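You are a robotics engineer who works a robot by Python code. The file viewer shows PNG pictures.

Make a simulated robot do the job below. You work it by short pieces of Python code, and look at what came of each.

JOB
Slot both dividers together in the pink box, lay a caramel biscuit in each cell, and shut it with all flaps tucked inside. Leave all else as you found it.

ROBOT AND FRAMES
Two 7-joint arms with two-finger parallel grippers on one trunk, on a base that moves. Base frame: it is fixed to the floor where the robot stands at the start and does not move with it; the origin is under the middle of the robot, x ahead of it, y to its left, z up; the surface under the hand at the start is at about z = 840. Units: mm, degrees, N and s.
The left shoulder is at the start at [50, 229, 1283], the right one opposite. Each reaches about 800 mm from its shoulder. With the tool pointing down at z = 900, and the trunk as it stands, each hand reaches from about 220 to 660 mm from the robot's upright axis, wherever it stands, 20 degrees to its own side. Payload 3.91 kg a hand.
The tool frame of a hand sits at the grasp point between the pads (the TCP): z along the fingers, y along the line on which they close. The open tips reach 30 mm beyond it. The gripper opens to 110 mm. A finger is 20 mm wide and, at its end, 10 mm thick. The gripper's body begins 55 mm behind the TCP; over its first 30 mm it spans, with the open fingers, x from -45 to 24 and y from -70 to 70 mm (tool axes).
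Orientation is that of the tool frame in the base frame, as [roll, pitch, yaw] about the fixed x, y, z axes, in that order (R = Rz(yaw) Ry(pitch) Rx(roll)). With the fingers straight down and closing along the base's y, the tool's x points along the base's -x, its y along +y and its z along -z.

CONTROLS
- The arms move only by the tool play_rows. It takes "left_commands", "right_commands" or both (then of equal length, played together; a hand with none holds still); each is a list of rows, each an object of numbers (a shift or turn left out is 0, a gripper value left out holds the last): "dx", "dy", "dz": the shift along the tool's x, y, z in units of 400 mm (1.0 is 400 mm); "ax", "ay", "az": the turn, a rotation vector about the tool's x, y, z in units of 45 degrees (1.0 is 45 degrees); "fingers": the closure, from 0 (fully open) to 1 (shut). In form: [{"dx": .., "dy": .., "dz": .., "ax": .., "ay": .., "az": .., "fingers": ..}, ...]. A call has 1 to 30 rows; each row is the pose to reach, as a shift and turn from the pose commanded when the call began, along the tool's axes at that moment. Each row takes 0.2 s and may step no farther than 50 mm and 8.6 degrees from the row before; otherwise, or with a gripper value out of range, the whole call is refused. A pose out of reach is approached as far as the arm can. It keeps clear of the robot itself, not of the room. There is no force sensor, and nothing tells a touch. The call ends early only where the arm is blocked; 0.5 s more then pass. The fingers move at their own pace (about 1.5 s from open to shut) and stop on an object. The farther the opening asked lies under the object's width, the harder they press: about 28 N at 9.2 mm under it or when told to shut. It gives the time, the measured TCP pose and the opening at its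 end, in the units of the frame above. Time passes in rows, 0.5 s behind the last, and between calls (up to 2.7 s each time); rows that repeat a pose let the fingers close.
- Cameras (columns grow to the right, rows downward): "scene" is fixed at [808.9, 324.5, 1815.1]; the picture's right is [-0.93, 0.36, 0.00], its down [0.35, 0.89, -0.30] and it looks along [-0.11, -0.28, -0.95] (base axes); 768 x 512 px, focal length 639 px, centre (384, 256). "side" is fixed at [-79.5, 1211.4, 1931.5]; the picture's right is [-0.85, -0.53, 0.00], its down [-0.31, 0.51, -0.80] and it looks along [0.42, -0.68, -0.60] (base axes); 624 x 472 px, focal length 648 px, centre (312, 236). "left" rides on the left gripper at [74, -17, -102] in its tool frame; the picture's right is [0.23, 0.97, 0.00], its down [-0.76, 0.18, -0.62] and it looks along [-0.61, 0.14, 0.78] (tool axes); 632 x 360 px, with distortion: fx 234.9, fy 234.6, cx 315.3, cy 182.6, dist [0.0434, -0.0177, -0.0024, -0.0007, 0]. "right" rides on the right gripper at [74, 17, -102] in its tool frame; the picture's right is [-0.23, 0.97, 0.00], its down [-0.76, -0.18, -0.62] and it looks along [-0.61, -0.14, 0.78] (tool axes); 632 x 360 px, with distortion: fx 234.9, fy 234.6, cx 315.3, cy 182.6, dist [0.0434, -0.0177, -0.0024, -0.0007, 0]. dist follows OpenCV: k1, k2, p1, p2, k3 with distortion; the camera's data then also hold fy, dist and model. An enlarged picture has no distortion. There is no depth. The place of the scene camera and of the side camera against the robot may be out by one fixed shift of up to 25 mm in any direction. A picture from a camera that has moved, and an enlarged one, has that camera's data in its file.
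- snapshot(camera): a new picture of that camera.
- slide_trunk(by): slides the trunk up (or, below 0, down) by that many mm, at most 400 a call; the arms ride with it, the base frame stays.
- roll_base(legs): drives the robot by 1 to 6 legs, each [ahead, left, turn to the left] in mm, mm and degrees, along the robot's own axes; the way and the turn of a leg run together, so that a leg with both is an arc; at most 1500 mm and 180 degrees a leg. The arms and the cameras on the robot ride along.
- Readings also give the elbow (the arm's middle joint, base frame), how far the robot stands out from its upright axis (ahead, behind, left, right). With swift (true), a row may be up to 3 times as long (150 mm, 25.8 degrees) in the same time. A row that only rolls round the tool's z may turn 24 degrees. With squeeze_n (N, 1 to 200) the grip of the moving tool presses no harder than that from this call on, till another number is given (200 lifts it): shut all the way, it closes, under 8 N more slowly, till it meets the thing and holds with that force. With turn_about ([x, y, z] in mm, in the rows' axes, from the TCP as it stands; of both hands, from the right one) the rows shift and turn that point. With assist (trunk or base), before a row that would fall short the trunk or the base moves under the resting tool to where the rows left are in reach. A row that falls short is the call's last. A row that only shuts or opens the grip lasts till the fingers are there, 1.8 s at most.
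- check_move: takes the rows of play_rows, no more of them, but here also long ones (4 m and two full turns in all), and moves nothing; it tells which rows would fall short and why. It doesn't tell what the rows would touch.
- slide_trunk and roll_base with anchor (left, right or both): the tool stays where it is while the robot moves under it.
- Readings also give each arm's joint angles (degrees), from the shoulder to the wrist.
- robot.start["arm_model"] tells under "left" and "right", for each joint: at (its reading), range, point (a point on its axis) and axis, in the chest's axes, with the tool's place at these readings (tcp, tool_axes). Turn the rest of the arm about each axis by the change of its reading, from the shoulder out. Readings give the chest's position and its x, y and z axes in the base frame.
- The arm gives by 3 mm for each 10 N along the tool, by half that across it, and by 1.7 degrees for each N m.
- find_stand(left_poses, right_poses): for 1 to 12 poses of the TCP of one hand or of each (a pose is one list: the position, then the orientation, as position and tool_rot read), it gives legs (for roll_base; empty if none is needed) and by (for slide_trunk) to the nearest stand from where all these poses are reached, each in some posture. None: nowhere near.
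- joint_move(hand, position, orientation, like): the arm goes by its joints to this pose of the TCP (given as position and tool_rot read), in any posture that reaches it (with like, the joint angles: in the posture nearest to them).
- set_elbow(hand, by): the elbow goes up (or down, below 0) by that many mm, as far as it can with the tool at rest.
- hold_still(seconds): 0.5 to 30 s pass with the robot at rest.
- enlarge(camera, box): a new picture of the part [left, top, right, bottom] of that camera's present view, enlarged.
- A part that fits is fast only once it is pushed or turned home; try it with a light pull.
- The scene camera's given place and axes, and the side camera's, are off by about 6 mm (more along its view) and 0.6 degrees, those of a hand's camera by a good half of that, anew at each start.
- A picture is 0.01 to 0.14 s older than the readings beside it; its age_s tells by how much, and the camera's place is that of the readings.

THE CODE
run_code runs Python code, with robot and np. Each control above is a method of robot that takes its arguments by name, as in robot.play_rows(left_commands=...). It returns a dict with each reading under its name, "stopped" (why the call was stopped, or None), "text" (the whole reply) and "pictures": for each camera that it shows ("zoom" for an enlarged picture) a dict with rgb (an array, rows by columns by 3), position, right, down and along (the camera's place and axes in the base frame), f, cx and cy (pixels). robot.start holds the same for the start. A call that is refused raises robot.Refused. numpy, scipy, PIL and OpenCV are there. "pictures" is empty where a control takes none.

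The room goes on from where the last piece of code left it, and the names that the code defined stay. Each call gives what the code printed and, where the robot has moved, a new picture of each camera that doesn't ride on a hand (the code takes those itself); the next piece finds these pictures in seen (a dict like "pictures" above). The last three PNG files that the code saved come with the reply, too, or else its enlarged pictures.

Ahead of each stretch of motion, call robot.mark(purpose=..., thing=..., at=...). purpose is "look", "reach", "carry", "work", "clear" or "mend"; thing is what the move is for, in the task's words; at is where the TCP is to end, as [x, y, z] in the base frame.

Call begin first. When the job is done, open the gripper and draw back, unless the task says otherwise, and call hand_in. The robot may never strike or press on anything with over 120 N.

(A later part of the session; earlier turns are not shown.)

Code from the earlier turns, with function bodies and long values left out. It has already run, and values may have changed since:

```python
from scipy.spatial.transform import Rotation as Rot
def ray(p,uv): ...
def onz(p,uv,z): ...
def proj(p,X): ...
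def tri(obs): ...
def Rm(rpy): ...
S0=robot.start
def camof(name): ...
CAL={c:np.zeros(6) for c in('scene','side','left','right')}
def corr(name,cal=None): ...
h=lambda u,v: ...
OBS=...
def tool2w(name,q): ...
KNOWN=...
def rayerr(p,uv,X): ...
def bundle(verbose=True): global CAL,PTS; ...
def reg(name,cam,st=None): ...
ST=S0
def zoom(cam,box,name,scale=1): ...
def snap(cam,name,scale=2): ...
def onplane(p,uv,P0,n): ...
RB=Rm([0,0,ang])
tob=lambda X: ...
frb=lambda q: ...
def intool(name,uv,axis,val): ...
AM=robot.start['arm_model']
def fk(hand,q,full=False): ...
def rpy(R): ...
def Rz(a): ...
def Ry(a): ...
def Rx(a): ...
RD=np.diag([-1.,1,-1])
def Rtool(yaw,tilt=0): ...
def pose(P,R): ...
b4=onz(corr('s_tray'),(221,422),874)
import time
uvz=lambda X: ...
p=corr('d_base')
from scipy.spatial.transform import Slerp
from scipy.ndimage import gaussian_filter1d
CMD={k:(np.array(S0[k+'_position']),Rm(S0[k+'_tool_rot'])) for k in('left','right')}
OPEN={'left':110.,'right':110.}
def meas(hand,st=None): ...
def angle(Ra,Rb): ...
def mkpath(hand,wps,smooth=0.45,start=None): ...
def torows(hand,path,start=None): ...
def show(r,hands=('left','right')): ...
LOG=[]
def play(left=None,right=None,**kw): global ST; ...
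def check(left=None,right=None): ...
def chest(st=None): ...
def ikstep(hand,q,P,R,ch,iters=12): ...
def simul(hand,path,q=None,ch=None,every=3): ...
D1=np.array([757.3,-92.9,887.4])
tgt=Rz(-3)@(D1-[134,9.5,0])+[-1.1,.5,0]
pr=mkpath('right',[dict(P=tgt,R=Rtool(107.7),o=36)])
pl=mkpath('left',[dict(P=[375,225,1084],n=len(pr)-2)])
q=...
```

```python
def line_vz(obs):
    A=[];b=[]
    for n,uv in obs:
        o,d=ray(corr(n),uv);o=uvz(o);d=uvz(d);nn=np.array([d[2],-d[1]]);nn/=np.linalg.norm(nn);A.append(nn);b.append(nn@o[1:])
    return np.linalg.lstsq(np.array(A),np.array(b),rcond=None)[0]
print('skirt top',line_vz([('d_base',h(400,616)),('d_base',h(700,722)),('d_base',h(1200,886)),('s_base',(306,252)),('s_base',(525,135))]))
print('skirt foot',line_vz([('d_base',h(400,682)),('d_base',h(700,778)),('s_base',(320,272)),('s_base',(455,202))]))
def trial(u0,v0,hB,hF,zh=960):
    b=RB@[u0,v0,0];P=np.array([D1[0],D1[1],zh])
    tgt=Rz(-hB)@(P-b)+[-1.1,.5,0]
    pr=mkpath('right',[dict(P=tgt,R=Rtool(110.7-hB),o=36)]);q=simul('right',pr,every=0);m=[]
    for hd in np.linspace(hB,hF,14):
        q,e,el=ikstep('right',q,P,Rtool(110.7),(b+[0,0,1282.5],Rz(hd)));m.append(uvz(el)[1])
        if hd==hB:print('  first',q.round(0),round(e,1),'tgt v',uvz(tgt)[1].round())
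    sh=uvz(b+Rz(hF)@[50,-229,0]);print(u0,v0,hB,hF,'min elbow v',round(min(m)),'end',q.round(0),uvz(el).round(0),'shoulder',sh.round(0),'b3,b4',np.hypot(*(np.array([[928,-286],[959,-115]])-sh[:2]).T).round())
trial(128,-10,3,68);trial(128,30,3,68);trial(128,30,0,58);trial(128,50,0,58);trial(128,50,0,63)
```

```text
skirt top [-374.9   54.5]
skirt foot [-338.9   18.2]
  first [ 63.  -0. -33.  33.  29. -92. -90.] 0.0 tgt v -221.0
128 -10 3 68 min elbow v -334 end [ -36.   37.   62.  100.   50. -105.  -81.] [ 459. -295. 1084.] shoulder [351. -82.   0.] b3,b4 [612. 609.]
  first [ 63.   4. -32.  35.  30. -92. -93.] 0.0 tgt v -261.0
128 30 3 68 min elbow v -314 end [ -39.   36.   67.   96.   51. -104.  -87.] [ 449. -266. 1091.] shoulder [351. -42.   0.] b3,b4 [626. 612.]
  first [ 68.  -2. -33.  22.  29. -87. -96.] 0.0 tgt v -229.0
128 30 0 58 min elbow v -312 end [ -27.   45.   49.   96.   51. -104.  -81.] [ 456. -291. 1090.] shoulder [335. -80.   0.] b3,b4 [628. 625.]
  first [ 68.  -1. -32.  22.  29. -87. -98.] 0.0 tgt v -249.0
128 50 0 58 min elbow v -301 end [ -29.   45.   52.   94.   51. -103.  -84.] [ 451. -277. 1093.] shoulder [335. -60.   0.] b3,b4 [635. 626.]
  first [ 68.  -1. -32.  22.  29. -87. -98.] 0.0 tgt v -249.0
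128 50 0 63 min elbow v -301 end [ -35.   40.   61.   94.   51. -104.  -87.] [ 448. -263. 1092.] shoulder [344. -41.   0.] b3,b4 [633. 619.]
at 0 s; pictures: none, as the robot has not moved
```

```python
fuv=lambda u,v,z:RB@np.array([u,v,z],float)
for hd in(18,22):
    b=fuv(128,40,0);ch=(b+[0,0,1282.5],Rz(hd))
    P0=b+Rz(hd)@(CMD['right'][0]-[-1.1,.5,0]);R0=Rz(hd)@CMD['right'][1];print('hd',hd,uvz(P0))
    pr=mkpath('right',[dict(P=D1+[0,0,70],R=Rtool(110.7)),dict(P=D1+[0,0,5]),dict(P=D1+[0,0,95]),dict(P=fuv(580,20,990),R=Rtool(102)),dict(P=frb([-5,0,985]),R=Rtool(98.2)),dict(P=frb([0,0,893]))],start=(P0,R0))
    q=simul('right',pr,ch=ch,every=3)
pl=mkpath('left',[dict(P=[290,310,1020])]);simul('left',pl)
check(pl)
```

```text
hd 18 [688.4 -59.6 969.9]
0 tcp uv [689.9 -63.9 969.5] q [  39.    3.  -10.   77.    9. -115.    7.] err 0.0 elbow uv [ 424. -155. 1053.]
3 tcp uv [701.  -96.6 966.6] q [  40.   10.  -13.   75.   17. -113.  -14.] err 0.0 elbow uv [ 432. -189. 1059.]
6 tcp uv [ 712.4 -129.9  963.6] q [  41.   16.  -16.   73.   24. -110.  -36.] err 0.0 elbow uv [ 438. -220. 1069.]
9 tcp uv [ 723.7 -163.2  960.7] q [  43.   22.  -19.   69.   30. -106.  -59.] err 0.0 elbow uv [ 443. -248. 1083.]
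12 tcp uv [ 734.8 -195.8  955.3] q [  45.   26.  -22.   65.   35. -102.  -83.] err 0.0 elbow uv [ 447. -270. 1097.]
15 tcp uv [ 736.3 -200.   932.5] q [ 44.  26. -23.  62.  35. -99. -87.] err 0.0 elbow uv [ 445. -269. 1093.]
18 tcp uv [ 697.3 -145.2  984.3] q [  41.   24.  -22.   80.   35. -111.  -74.] err 0.0 elbow uv [ 436. -261. 1080.]
21 tcp uv [629.4 -49.5 987.6] q [  39.   21.  -34.   94.   40. -115.  -50.] err 0.0 elbow uv [ 428. -243. 1065.]
24 tcp uv [576.4  51.8 989.1] q [  42.   12.  -46.   96.   41. -115.  -30.] err 0.0 elbow uv [ 439. -190. 1066.]
27 tcp uv [562.9 168.2 985.9] q [  48.   -6.  -52.   78.   36. -111.  -24.] err 0.0 elbow uv [ 441.  -91. 1086.]
30 tcp uv [562.8 206.  908.1] q [ 46. -12. -57.  60.  32. -96. -26.] err 0.0 elbow uv [ 423.  -60. 1083.]
31 tcp uv [563.6 206.  893. ] q [ 46. -12. -57.  57.  31. -94. -26.] err 0.0 elbow uv [ 420.  -58. 1081.]
hd 22 [694.  -20.3 969.9]
0 tcp uv [695.4 -26.1 969.5] q [  38.    3.  -10.   77.    9. -115.    7.] err 0.0 elbow uv [ 436. -135. 1052.]
3 tcp uv [705.8 -70.5 966.4] q [  38.   11.  -12.   77.   17. -113.  -15.] err 0.0 elbow uv [ 443. -177. 1056.]
6 tcp uv [ 716.5 -115.7  963.3] q [  39.   19.  -14.   76.   25. -111.  -38.] err 0.0 elbow uv [ 448. -217. 1065.]
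9 tcp uv [ 727.1 -161.   960.1] q [  39.   26.  -16.   73.   32. -107.  -63.] err 0.0 elbow uv [ 450. -253. 1078.]
12 tcp uv [ 736.1 -199.4  939.3] q [  40.   31.  -19.   68.   36. -101.  -85.] err 0.0 elbow uv [ 449. -277. 1088.]
15 tcp uv [ 735.6 -199.   961.7] q [  41.   32.  -18.   70.   37. -104.  -84.] err 0.0 elbow uv [ 452. -279. 1093.]
18 tcp uv [ 678.6 -118.8  985.2] q [  35.   27.  -19.   89.   36. -115.  -67.] err 0.0 elbow uv [ 435. -257. 1065.]
21 tcp uv [609.6 -21.7 988.6] q [  37.   25.  -36.  101.   44. -115.  -40.] err 0.0 elbow uv [ 441. -243. 1065.]
24 tcp uv [572.2  87.5 988.2] q [  43.   12.  -48.   95.   42. -115.  -24.] err 0.0 elbow uv [ 455. -166. 1067.]
27 tcp uv [559.8 198.8 978.2] q [  49.   -5.  -53.   75.   36. -109.  -20.] err 0.0 elbow uv [ 452.  -70. 1088.]
30 tcp uv [563.6 206.  893. ] q [ 45.  -7. -57.  63.  33. -95. -23.] err 0.0 elbow uv [ 435.  -65. 1073.]
0 tcp uv [ 539.6  141.7 1080.3] q [  89.   42.  -91.   89.  -91.   89. -133.] err 0.0 elbow uv [ 351.  376. 1278.]
3 tcp uv [ 441.9  199.7 1052. ] q [  86.   61.  -93.  115.  -95.   85. -126.] err 0.0 elbow uv [ 285.  455. 1270.]
6 tcp uv [ 344.2  257.8 1023.7] q [  81.   81.  -97.  134. -102.   80. -126.] err 0.0 elbow uv [ 191.  510. 1270.]
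7 tcp uv [ 331.3  265.4 1020. ] q [  81.   84.  -98.  137. -103.   79. -126.] err 0.0 elbow uv [ 176.  516. 1271.]
every row is in reach
at 0 s; pictures: scene, side
```

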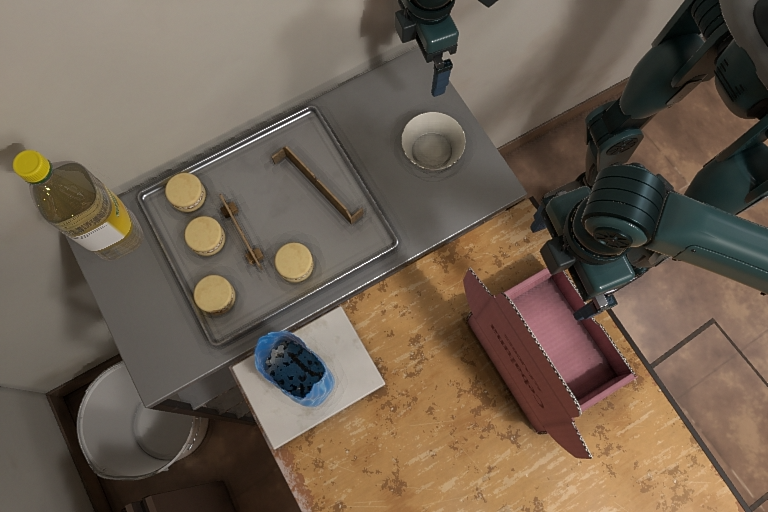

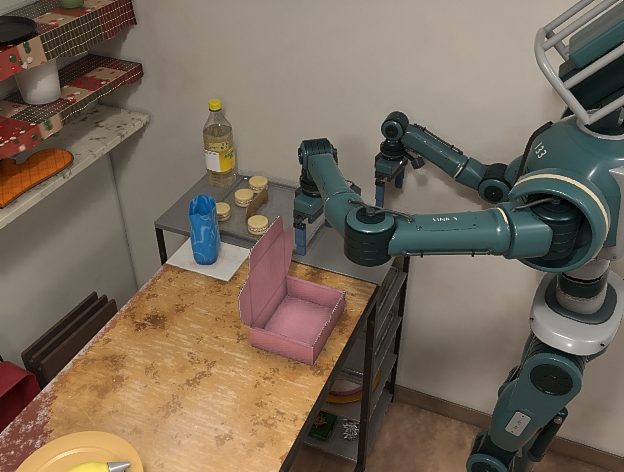

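```python
def resync(r):
    global ST
    ST=r
    for k in('left','right'): CMD[k]=meas(k,r)
    show(r)
robot.mark(purpose='reach',thing='first divider (slot up)',at=[757,-93,893])
play(left=mkpath('left',[dict(P=[305,300,1030])]))
r=robot.roll_base(legs=[[122,56,20]]);resync(r)
print(uvz(r['robot x, y, heading'][:2]+[0]))
snap('right','r1')
```

```text
t 2.1 stopped None base [-1.1, 0.5, -0.0] chest z 1282.5 out [579.0, 295.0, 594.0, 295.0]
  left [ 303.5  301.  1031.5] [-180.0, 0.2, -180.0] open 110.0 err [-1.5  1.   1.5] 0.1 | box [-220.2   48.6 1031.5] elbow uv [ 194.3  510.1 1267.3] q [79.7, 80.7, -93.4, 135.1, -100.9, 81.6, -124.8]
t 3.9 stopped None base [111.2, 72.9, 20.1] chest z 1283.1 out [579.0, 295.0, 594.0, 295.0]
  left [ 291.3  460.5 1030.7] [180.0, 0.0, -159.6] open 110.0 err [0. 0. 0.] 0.0 | box [-209.5  208.2 1030.7] elbow uv [ 123.5  602.5 1269.1] q [79.7, 80.6, -93.4, 135.0, -100.9, 81.6, -124.8]
  right [678.8  76.7 970.6] [-180.0, -0.1, -159.7] open 110.1 err [0. 0. 0.] 0.0 | box [ 119.2 -227.   970.6] elbow uv [ 421.3 -121.9 1053.4] q [38.2, 2.2, -9.5, 77.6, 8.4, -114.9, 9.7]
[120.5  56.3   0. ]
at 4 s; pictures: scene, side, r1.png
```

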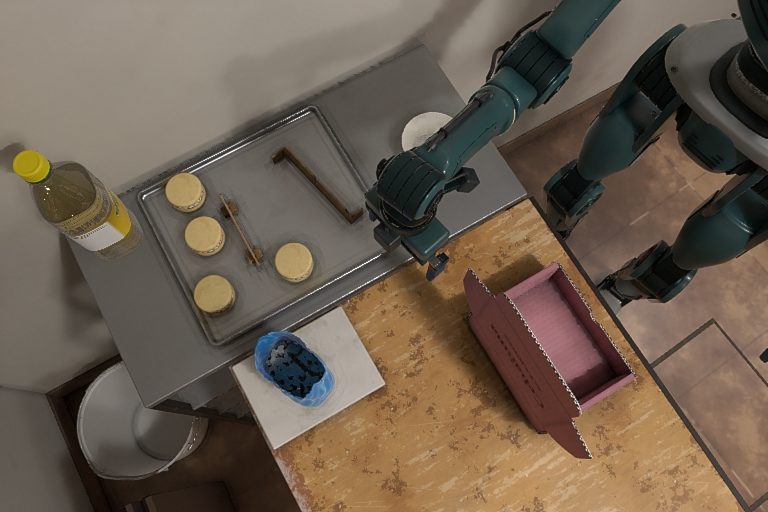

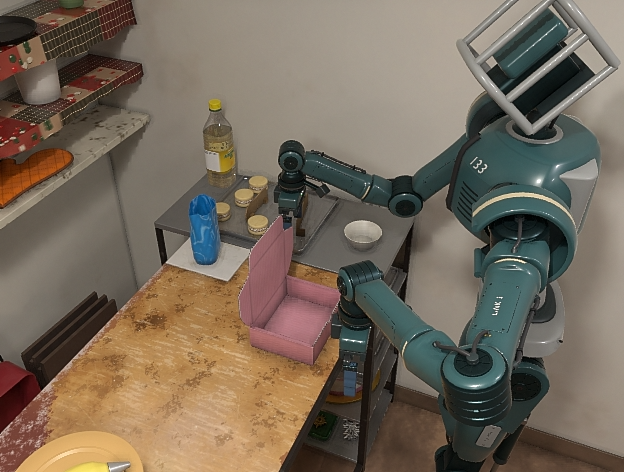

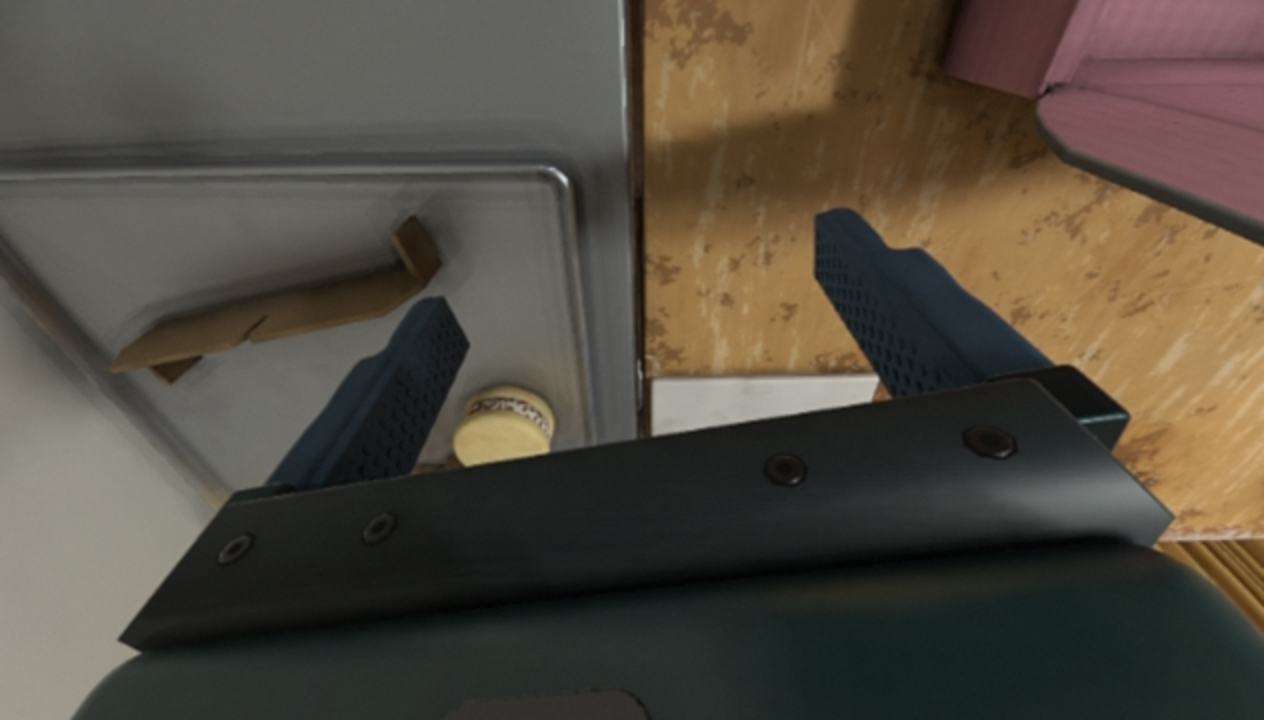

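```python
zoom('right',[40,95,240,205],'r1_d1',2); zoom('right',[450,0,632,130],'r1_box',2); zoom('scene',[500,250,628,335],'s_b3',1)
```

```text
at 4 s; pictures: r1_d1.png, r1_box.png, s_b3.png
```

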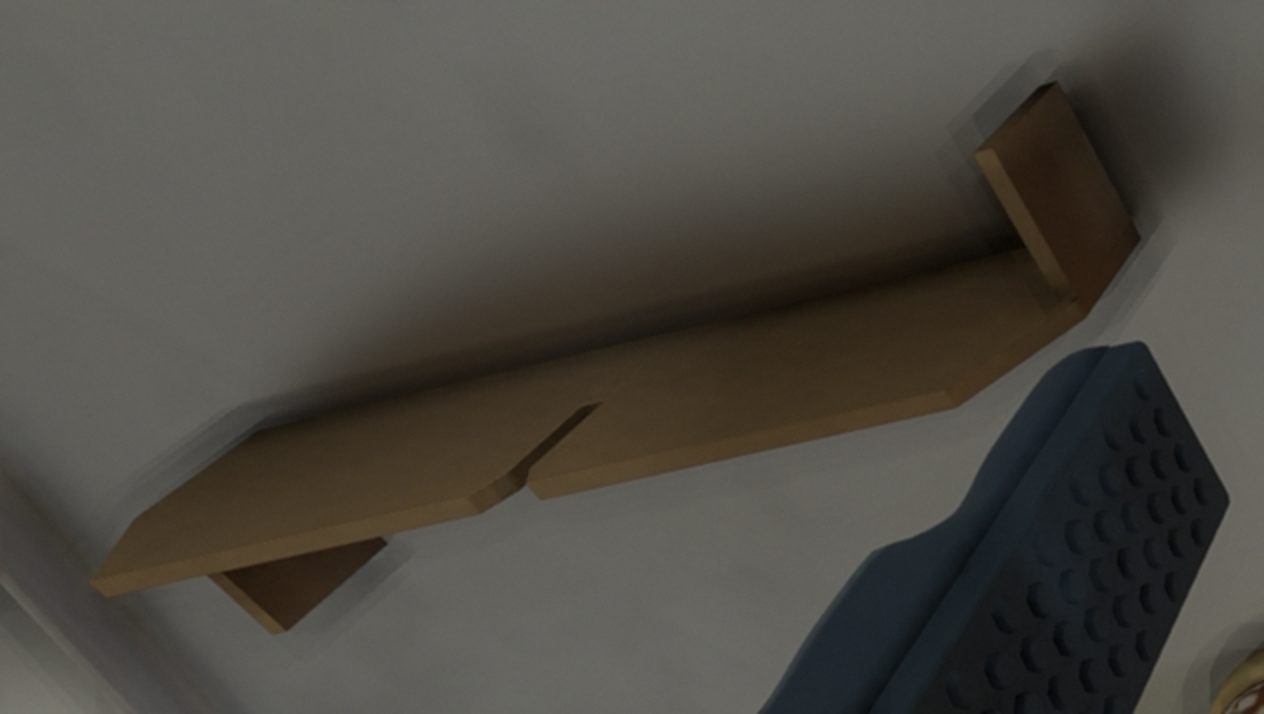

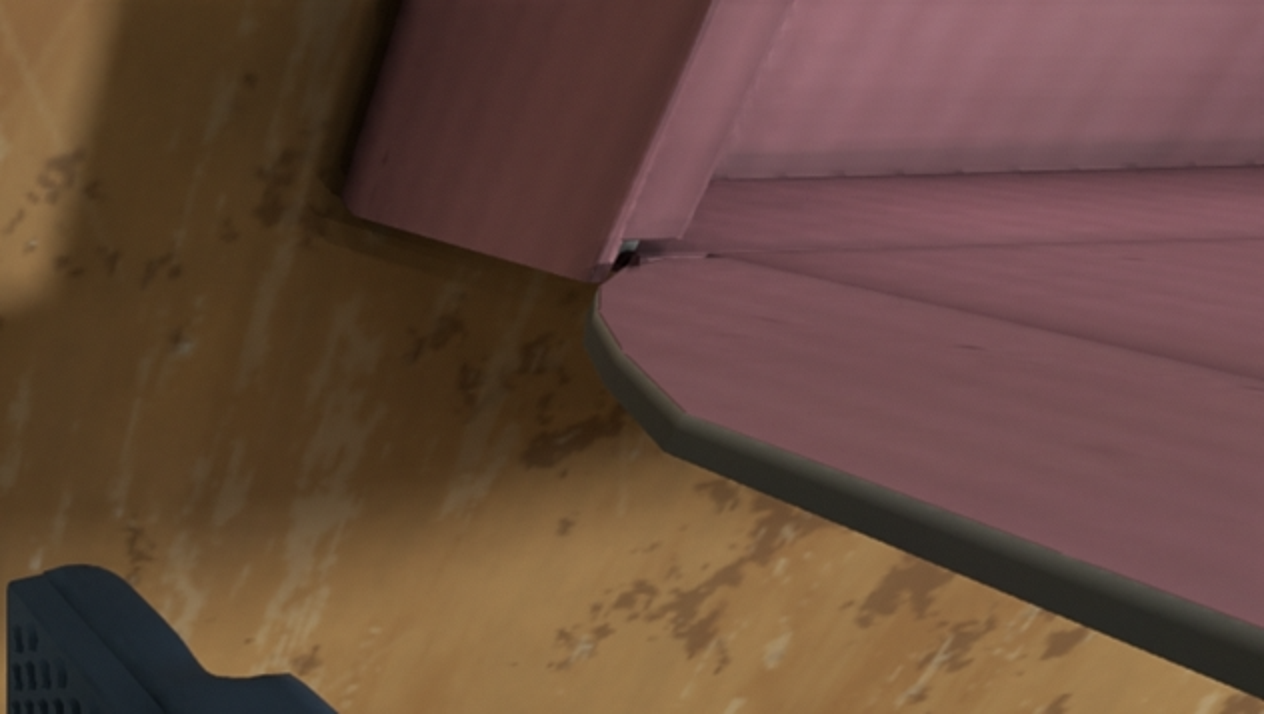

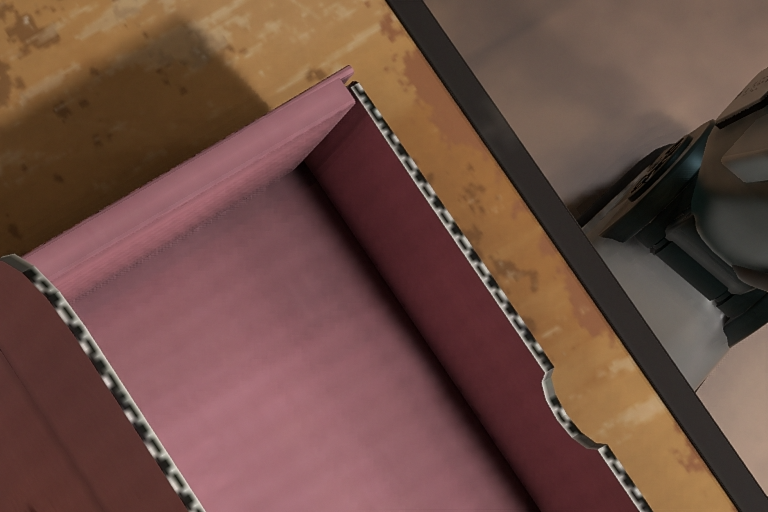

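```python
OBS['FR'].append(('s_b3',(349,66)))
OBS['d1_top-'].append(('r1_d1',h(98,589)));OBS['d1_slot+'].append(('r1_d1',h(537,490)));OBS['d1_slot-'].append(('r1_d1',h(475,505)))
OBS['d1_foot+'].append(('r1_d1',h(985,151)));OBS['d1_foot-'].append(('r1_d1',h(280,632)))
OBS['d1_top+']=[('s_d1',(527,396)),('r1_d1',h(950,399))]
OBS['BR'].append(('r1_box',h(594,280)));OBS['KR'].append(('r1_box',h(676,433)))
OBS['BRb']=[('s_b1',(68,384)),('r1_box',h(348,212))]
KNOWN=KNOWN[:7]+[('l_lid',h(750,195),tool2w('l0',(9.5,55,29.3))),('l_lid',h(694,290),tool2w('l0',(-9.5,55,29.3))),
('l_f',h(963,78),tool2w('l0',(9.5,-55,29.3))),('l_f',h(963,203),tool2w('l0',(-9.5,-55,29.3))),
('r_f',h(271,82),tool2w('r0',(9.5,55,29.3))),('r_f',h(271,228),tool2w('r0',(-9.5,55,29.3))),
('r1_d1',h(1141,343),tool2w('r1',(9.5,-55,29.3))),('r1_d1',h(1229,500),tool2w('r1',(-9.5,-55,29.3)))]
bundle()
for k in PTS: print(k,tob(PTS[k]))
```

```text
scene [-0.84, 2.4, 3.0, 0.57, -0.23, -0.35]
side [-1.75, -3.11, 1.51, 0.09, -0.26, -0.08]
left [1.17, -0.69, 1.78, 0.3, -0.05, 0.08]
right [-6.12, -0.96, 3.86, -0.0, 0.01, -0.01]
FL [438.3 371.4 898.8] [0.8, 0.4, 0.7]
FR [466.9 175.2 898.8] [0.2, 0.5, 0.3]
BL [591.1 394.2 898.8] [0.3, 0.8, 0.6]
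BR [619.4 197.7 900.7] [0.2, 0.7, 0.7]
BLb [591.3 393.7 840.7] [0.6, 0.6]
TL [ 584.6  429.6 1024.7] [0.2, 0.2, 0.1]
TR [ 623.5  161.7 1024.9] [0.1, 0.1, 0.1]
RL [ 591.1  383.  1041.6] [0.2, 0.2]
RR [ 616.4  208.5 1042.3] [0.6, 0.6, 0.1]
KL [585.  430.1 964. ] [0.8, 0.3, 0.9]
KR [624.2 161.8 964.6] [1.1, 1.0, 0.7, 0.8]
fBR [614.8 207.4 847.3] [0.7, 0.7]
topR [ 616.5  221.7 1094.8] [1.6, 1.6]
topL [ 592.9  371.  1094.4] [0.4, 0.4]
d1_top- [ 782.9 -158.6  890.6] [0.0, 0.2, 0.2]
d1_slot+ [755.9 -86.5 890.4] [0.2, 0.2, 0.1]
d1_slot- [759.3 -95.7 890.9] [0.1, 0.1, 0.2]
d1_foot+ [706.  -23.4 869.1] [0.1, 0.1, 0.1]
d1_foot- [ 810.  -159.8  869.7] [0.3, 0.2, 0.3]
d2_top- [ 905.7 -117.   891.5] [1.1, 1.1]
d2_sh+ [883.5  15.8 878. ] [1.7, 1.7]
b1 [835.9  20.1 874.3] [0.4, 0.4]
b2 [951.5 -71.2 877.5] [0.1, 0.1]
b3 [ 958.6 -153.6  877.9] [0.1, 0.1]
d1_top+ [732.3 -24.4 891.2] [0.1, 0.1]
BRb [620.1 197.6 846.6] [0.1, 0.1]
s_rf [-0.3 -1.   0.6]
d_b2 [-0.  -0.2  0.2]
s_b1 [-0.  -1.2  0.1]
d_rf [ 0.1  0.1 -0. ]
d_rf [-0.6  0.2 -0.7]
d_b2 [ 0.3  0.4 -0.3]
d_b2 [-0.2  0.3 -0.5]
l_lid [-0.2 -0.9 -0.6]
l_lid [-0.1 -0.6 -0.4]
l_f [-0.1  0.6 -0.2]
l_f [ 0.1  0.6 -0.1]
r_f [0.6 0.2 0.3]
r_f [ 0.3 -0.   0.2]
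r1_d1 [0.6 0.4 0.2]
r1_d1 [0.5 0.3 0.3]
FL [-76.7  99.  898.8]
FR [-76.5 -99.3 898.8]
BL [ 77.7  99.8 898.8]
BR [ 77.7 -98.7 900.7]
BLb [ 77.8  99.3 840.7]
TL [  76.3  135.8 1024.7]
TR [  76.6 -134.9 1024.9]
RL [  76.2   88.7 1041.6]
RR [  76.3  -87.6 1042.3]
KL [ 76.8 136.2 964. ]
KR [  77.3 -135.   964.6]
fBR [ 74.6 -88.5 847.3]
topR [  78.3  -74.6 1094.8]
topL [  76.2   76.6 1094.4]
d1_top- [ 188.6 -474.7  890.6]
d1_slot+ [ 172.2 -399.5  890.4]
d1_slot- [ 174.3 -409.1  890.9]
d1_foot+ [ 131.9 -329.9  869.1]
d1_foot- [ 215.3 -479.8  869.7]
d2_top- [ 316.1 -451.   891.5]
d2_sh+ [ 313.1 -316.4  878. ]
b1 [ 266.6 -305.4  874.3]
b2 [ 368.  -412.3  877.5]
b3 [ 363.2 -494.8  877.9]
d1_top+ [ 157.7 -334.7  891.2]
BRb [ 78.4 -98.9 846.6]
at 4 s; pictures: none, as the robot has not moved
```

```python
D1=(PTS['d1_top-']+PTS['d1_top+'])/2;print(D1)
pr=mkpath('right',[dict(P=[D1[0],D1[1],945],R=Rtool(110.66),o=26,w=7.8)])
simul('right',pr,every=5)
play(right=pr)
snap('right','r2'); zoom('right',[200,0,420,240],'r2_z',2)
```

```text
[757.6 -91.5 890.9]
0 tcp uv [684.6 -26.9 969.7] q [  39.    3.  -10.   77.   10. -115.    7.] err 0.0 elbow uv [ 422. -127. 1053.]
5 tcp uv [ 707.5 -102.2  958.9] q [  40.   17.  -14.   73.   23. -110.  -33.] err 0.0 elbow uv [ 434. -195. 1066.]
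10 tcp uv [ 730.6 -178.5  947.9] q [  43.   27.  -19.   65.   34. -102.  -76.] err 0.0 elbow uv [ 442. -249. 1092.]
12 tcp uv [ 736.8 -198.7  945. ] q [  44.   30.  -20.   62.   36. -100.  -89.] err 0.0 elbow uv [ 444. -259. 1100.]
t 6.8 stopped None base [111.5, 73.2, 20.2] chest z 1283.1 out [606.0, 295.0, 594.0, 480.0]
  right [756.5 -90.7 945.2] [179.9, -0.1, -69.2] open 25.7 err [-1.1  0.8  0.2] 0.2 | box [ 172.2 -403.7  945.2] elbow uv [ 445.6 -258.8 1097.8] q [43.7, 30.2, -20.6, 62.5, 36.3, -99.9, -88.3]
at 7 s; pictures: scene, side, r2.png, r2_z.png
```

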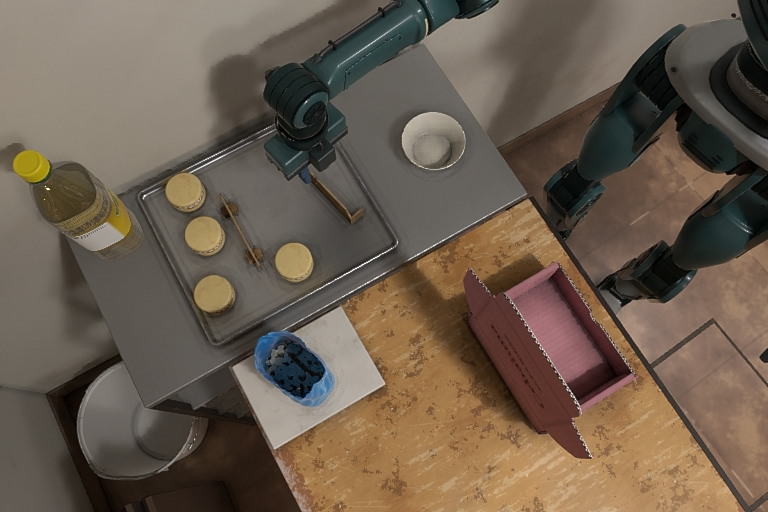

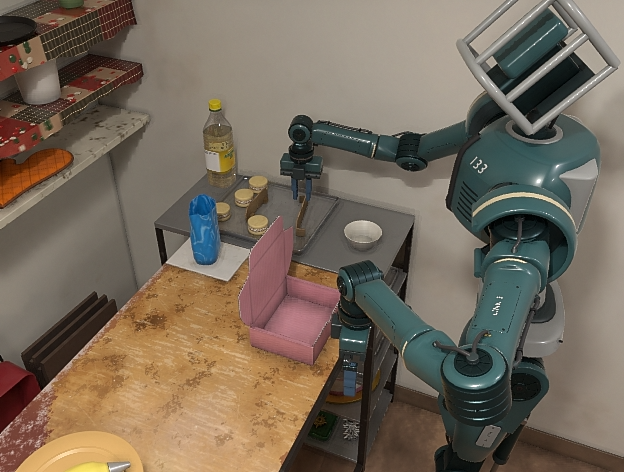

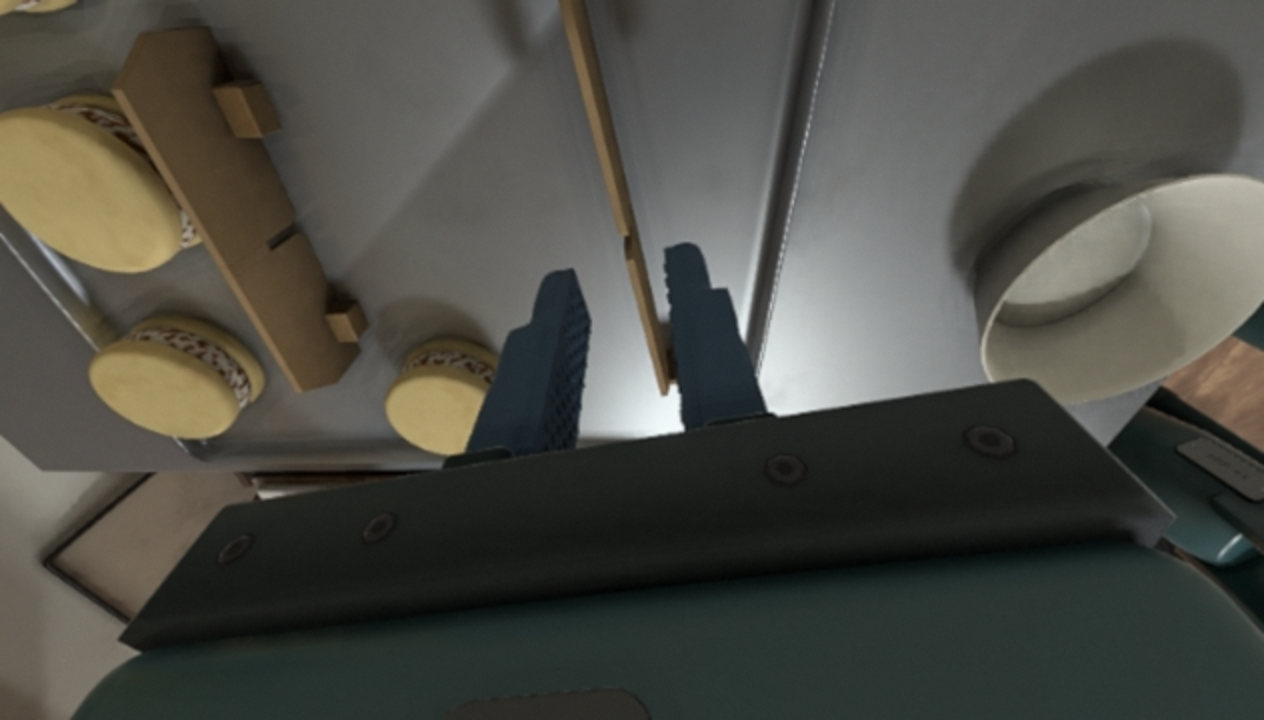

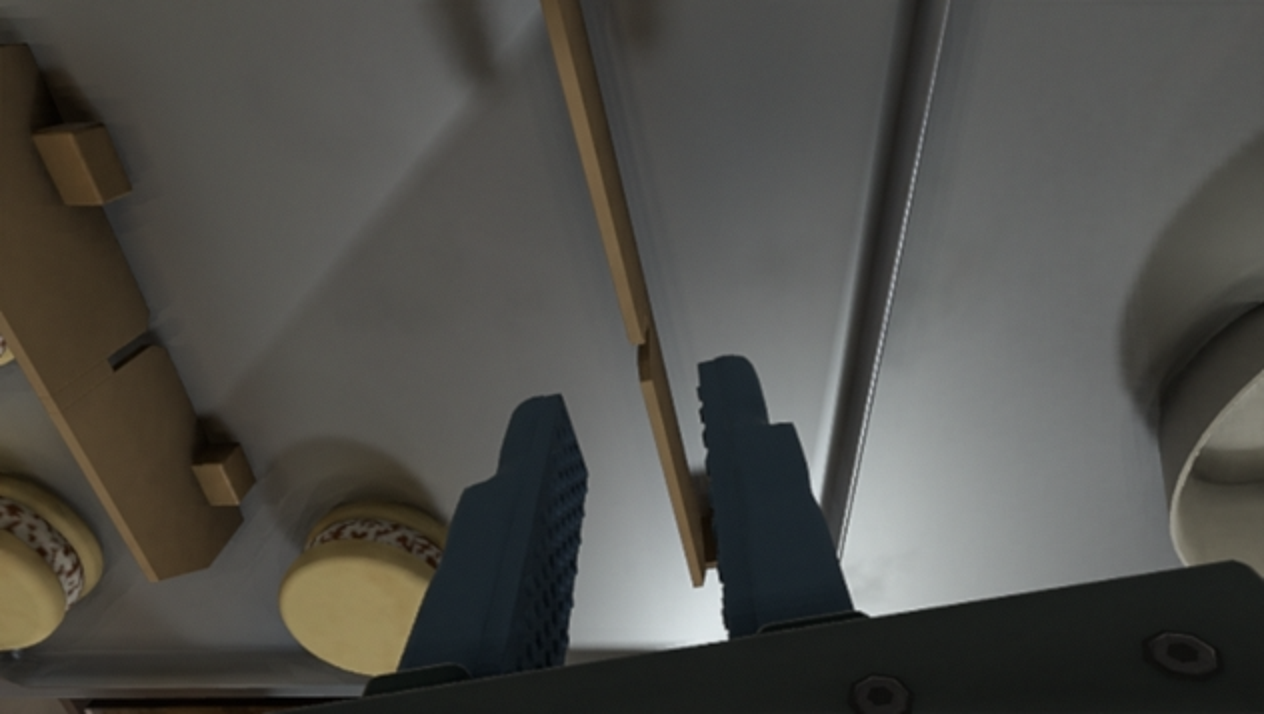

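```python
print(onz(corr('r2_z'),h(637,344),890.8),onz(corr('r2_z'),h(646,380),890.8),onz(corr('r2_z'),h(699,585),890.8),onz(corr('r2_z'),h(551,0),890.8))
for uv in[(637,344),(646,380),(699,585),(551,0)]: print(intool('r2_z',h(*uv),2,945.2-890.8))
zoom('right',[20,0,230,210],'r2_d2',2); zoom('side',[270,165,335,240],'d_g1',2)
```

```text
[758.  -94.2 890.8] [754.8 -85.7 890.8] [731.  -23.8 890.8] [ 780.3 -153.9  890.8]
[ 3.7 -0.2 54.4]
[-5.3 -0.3 54.4]
[-71.8  -0.1  54.4]
[67.4  0.1 54.4]
at 7 s; pictures: r2_d2.png, d_g1.png
```

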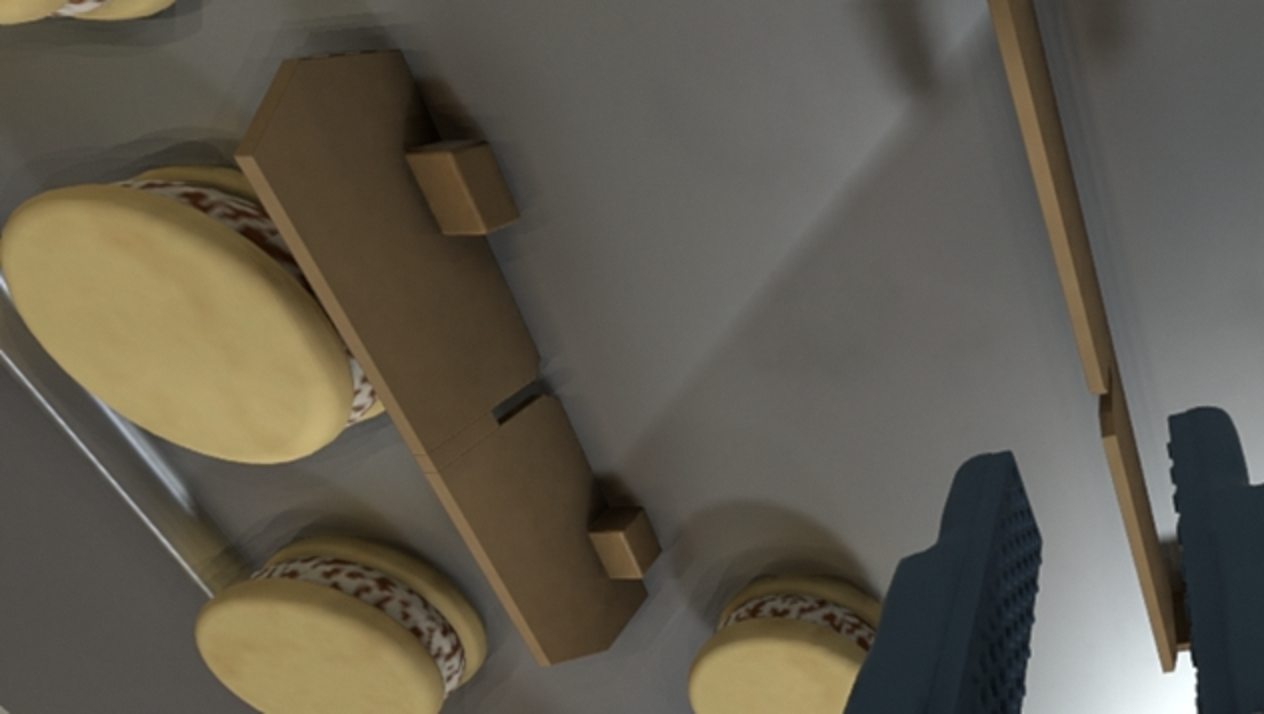

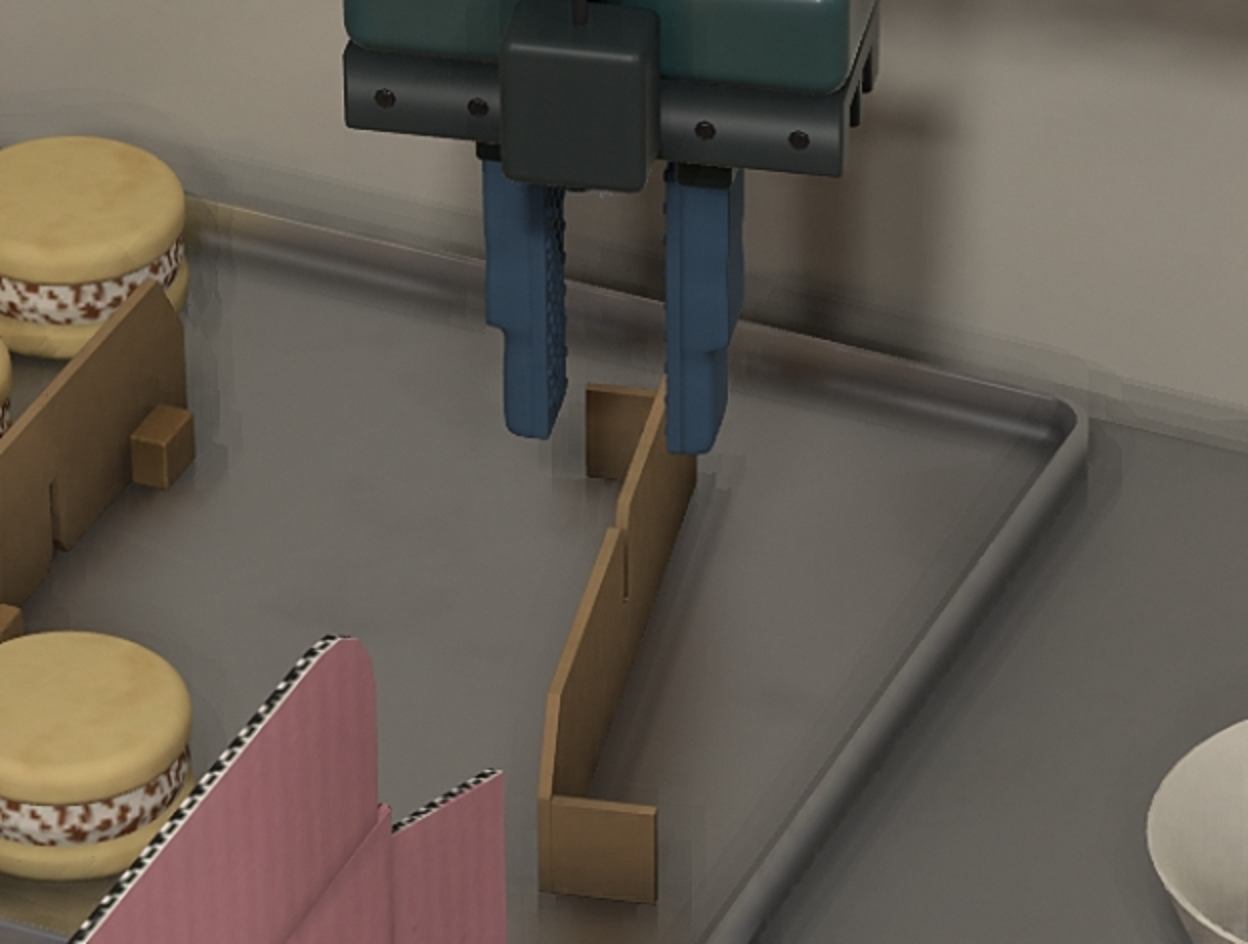

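```python
OBS['d1_top+']+=[('d_g1',h(553,694)),('r2_z',h(699,585))]
OBS['d1_slot+']+=[('d_g1',h(613,530)),('r2_z',h(646,380))]
OBS['d1_foot+'].append(('d_g1',h(656,811)));OBS['d1_foot-'].append(('d_g1',h(587,387)))
OBS['d1_foot+b']=[('d_g1',h(655,899)),('r1_d1',h(1050,84))]
OBS['d1_foot-b']=[('d_g1',h(587,474)),('s_d1',(144,157)),('r1_d1',h(385,543))]
OBS['d2_top-']=[('d_d2',(429,52)),('r2_d2',h(243,155))]
OBS['d2_top+']=[('d_d2',(219,281)),('r2_d2',h(545,665))]
OBS['d2_mid']=[('s_d2',(342,227)),('r2_d2',h(428,465))]
OBS['d2_sh+'].append(('r2_d2',h(606,651)))
OBS['d2_bot+']=[('d_d2',(215,458)),('r2_d2',h(647,596))]
OBS['d2_bot-']=[('d_d2',(463,170)),('r2_d2',h(402,50))]
bundle(False)
for c in CAL: print(c,CAL[c].round(2).tolist())
for k in PTS:
    if k[0] in 'db': print(k,PTS[k],tri([(corr(n),uv) for n,uv in OBS[k]])[1])
D1=(PTS['d1_top-']+PTS['d1_top+'])/2;print(D1)
```

```text
scene [0.06, 2.23, 1.82, 0.53, -0.16, -0.4]
side [5.2, -3.57, 0.29, -0.0, -0.0, -0.15]
left [0.94, -0.68, 1.95, 0.36, 0.02, 0.09]
right [-6.0, -1.2, 3.68, -0.01, 0.12, -0.03]
d1_top- [ 782.3 -158.6  890.8] [0.1, 0.3, 0.3]
d1_slot+ [755.2 -86.2 890.5] [0.6, 0.1, 0.4, 0.9, 0.3]
d1_slot- [758.7 -95.9 891.1] [0.0, 0.3, 0.2]
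d1_foot+ [705.6 -23.8 868.8] [0.1, 0.3, 0.3, 0.4]
d1_foot- [ 809.5 -159.9  869.5] [0.7, 0.1, 0.4, 0.6]
d2_top- [ 904.9 -116.6  890.1] [0.1, 0.1]
d2_sh+ [885.4  10.3 870.2] [3.7, 2.8, 1.9]
b1 [835.1  19.  872.8] [0.1, 0.1]
b2 [950.9 -72.7 875.2] [0.3, 0.3]
b3 [ 957.9 -155.2  875.5] [0.3, 0.3]
d1_top+ [731.8 -24.4 890.8] [0.3, 0.6, 0.9, 0.4]
d1_foot+b [706.  -24.1 843.7] [0.0, 0.0]
d1_foot-b [ 809.7 -159.4  844.5] [0.3, 0.4, 0.2]
d2_top+ [888.3  -4.4 890.5] [0.2, 0.2]
d2_mid [896.  -60.9 891.4] [0.7, 0.7]
d2_bot+ [884.8   6.7 845.9] [0.1, 0.1]
d2_bot- [ 904.  -128.6  847.2] [0.9, 0.9]
[757.  -91.5 890.8]
at 7 s; pictures: none, as the robot has not moved
```

```python
def hold(hand,o,n=1): return [(CMD[hand][0],CMD[hand][1],o)]*n
P=CMD['right'][0].copy();P[2]=897
pr=mkpath('right',[dict(P=P,o=16,v=25)]);pr+=[(P,CMD['right'][1],0.)]
play(right=pr,squeeze_n=20)
G1=meas('right');print(G1[0])
snap('right','r3')
```

```text
t 9.3 stopped None base [111.5, 73.2, 20.2] chest z 1283.1 out [607.0, 295.0, 594.0, 480.0]
  right [757.2 -90.6 896.8] [179.8, -0.1, -69.2] open 2.4 err [-0.4  0.9 -0.2] 0.26 | box [ 172.9 -403.7  896.8] elbow uv [ 441.9 -253.5 1092. ] q [42.3, 28.1, -21.8, 55.6, 35.1, -92.4, -90.3]
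[757.2 -90.6 896.8]
at 9 s; pictures: scene, side, r3.png
```

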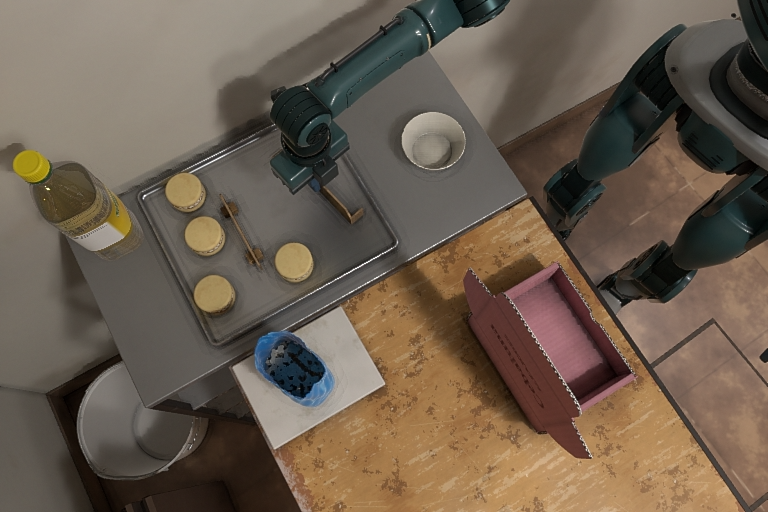

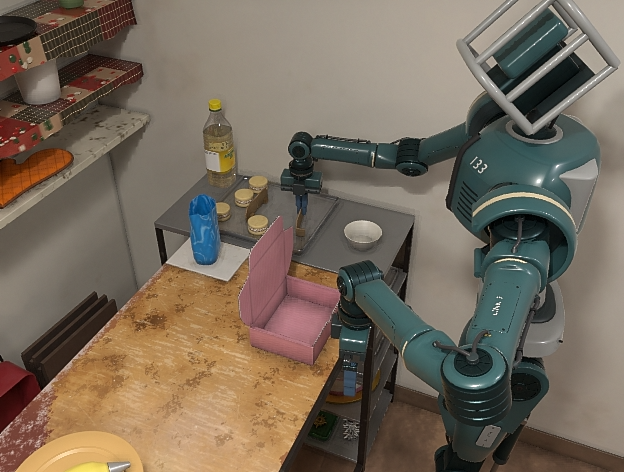

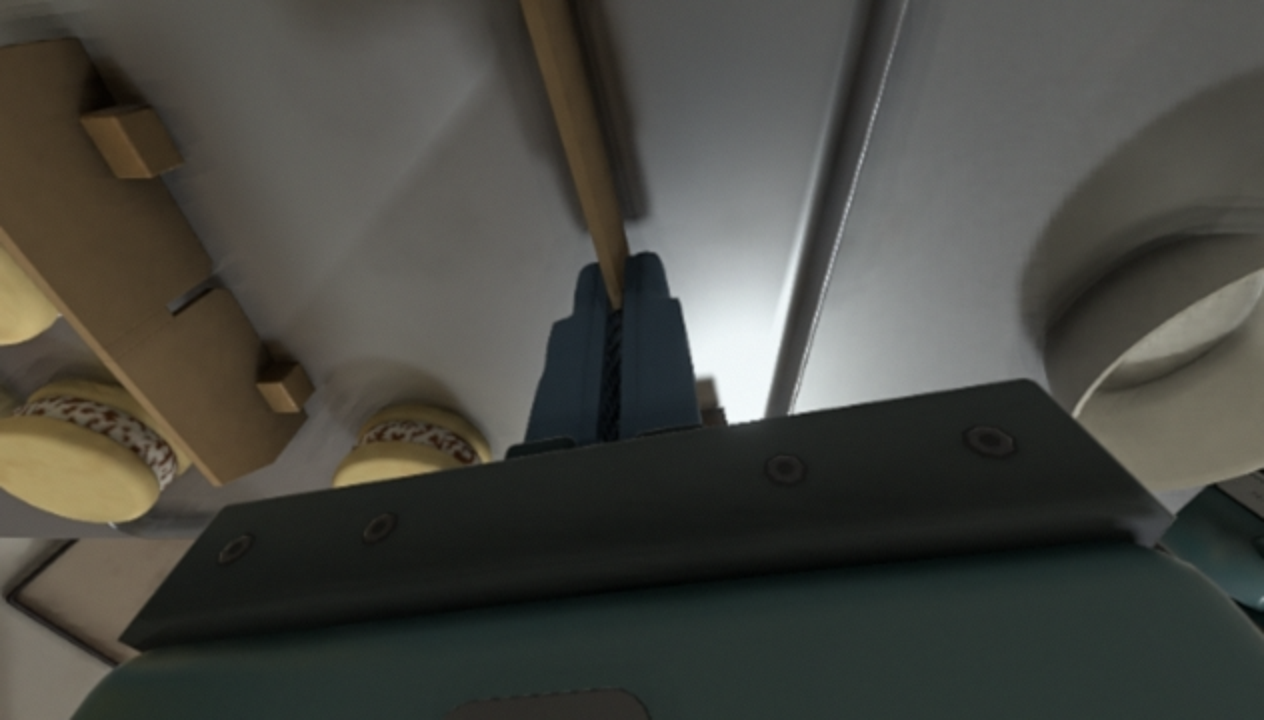

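```python
off1=G1[1].T@(np.array([756.7,-90.8,890.8])-G1[0]);print('slot in tool',off1)
robot.mark(purpose='carry',thing='first divider into the pink box',at=list(frb([2.5,0,896])))
P=CMD['right'][0].copy()
pr=mkpath('right',[dict(P=P+[0,0,35],v=25),dict(P=fuv(700,-170,965),v=35),dict(P=fuv(580,-50,978),R=Rtool(102),v=45),dict(P=fuv(558,110,978),R=Rtool(98.2),v=45),dict(P=frb([2.5,0,962]),v=32)],smooth=0.6)
simul('right',pr,every=4)
play(right=pr)
snap('right','r4');zoom('side',[240,250,364,372],'d_p1',2)
```

```text
slot in tool [-0.   0.5  6. ]
0 tcp uv [ 736.7 -198.7  903.9] q [ 42.  28. -22.  57.  35. -94. -90.] err 0.0 elbow uv [ 441. -253. 1092.]
4 tcp uv [ 672.8 -142.7  967.7] q [  34.   29.  -19.   86.   37. -110.  -73.] err 0.0 elbow uv [ 413. -264. 1068.]
8 tcp uv [575.1 -11.4 977.9] q [  34.   25.  -37.  105.   43. -115.  -36.] err 0.0 elbow uv [ 411. -236. 1055.]
12 tcp uv [560.9 143.3 972.4] q [  43.    3.  -49.   86.   35. -112.  -24.] err 0.0 elbow uv [ 433. -111. 1065.]
15 tcp uv [566.1 206.  962. ] q [  47.   -7.  -51.   71.   33. -106.  -25.] err 0.0 elbow uv [ 434.  -56. 1085.]
t 12.9 stopped None base [111.5, 73.2, 20.2] chest z 1283.3 out [526.0, 295.0, 594.0, 295.0]
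  right [528.3 287.2 961.9] [-179.8, 0.2, -81.7] open 2.4 err [-2.6  2.5 -0.1] 0.3 | box [  0.3   2.9 961.9] elbow uv [ 470.3  -76.3 1119.3] q [57.0, -1.3, -66.9, 71.1, 50.6, -98.1, -15.7]
at 13 s; pictures: scene, side, r4.png, d_p1.png
```

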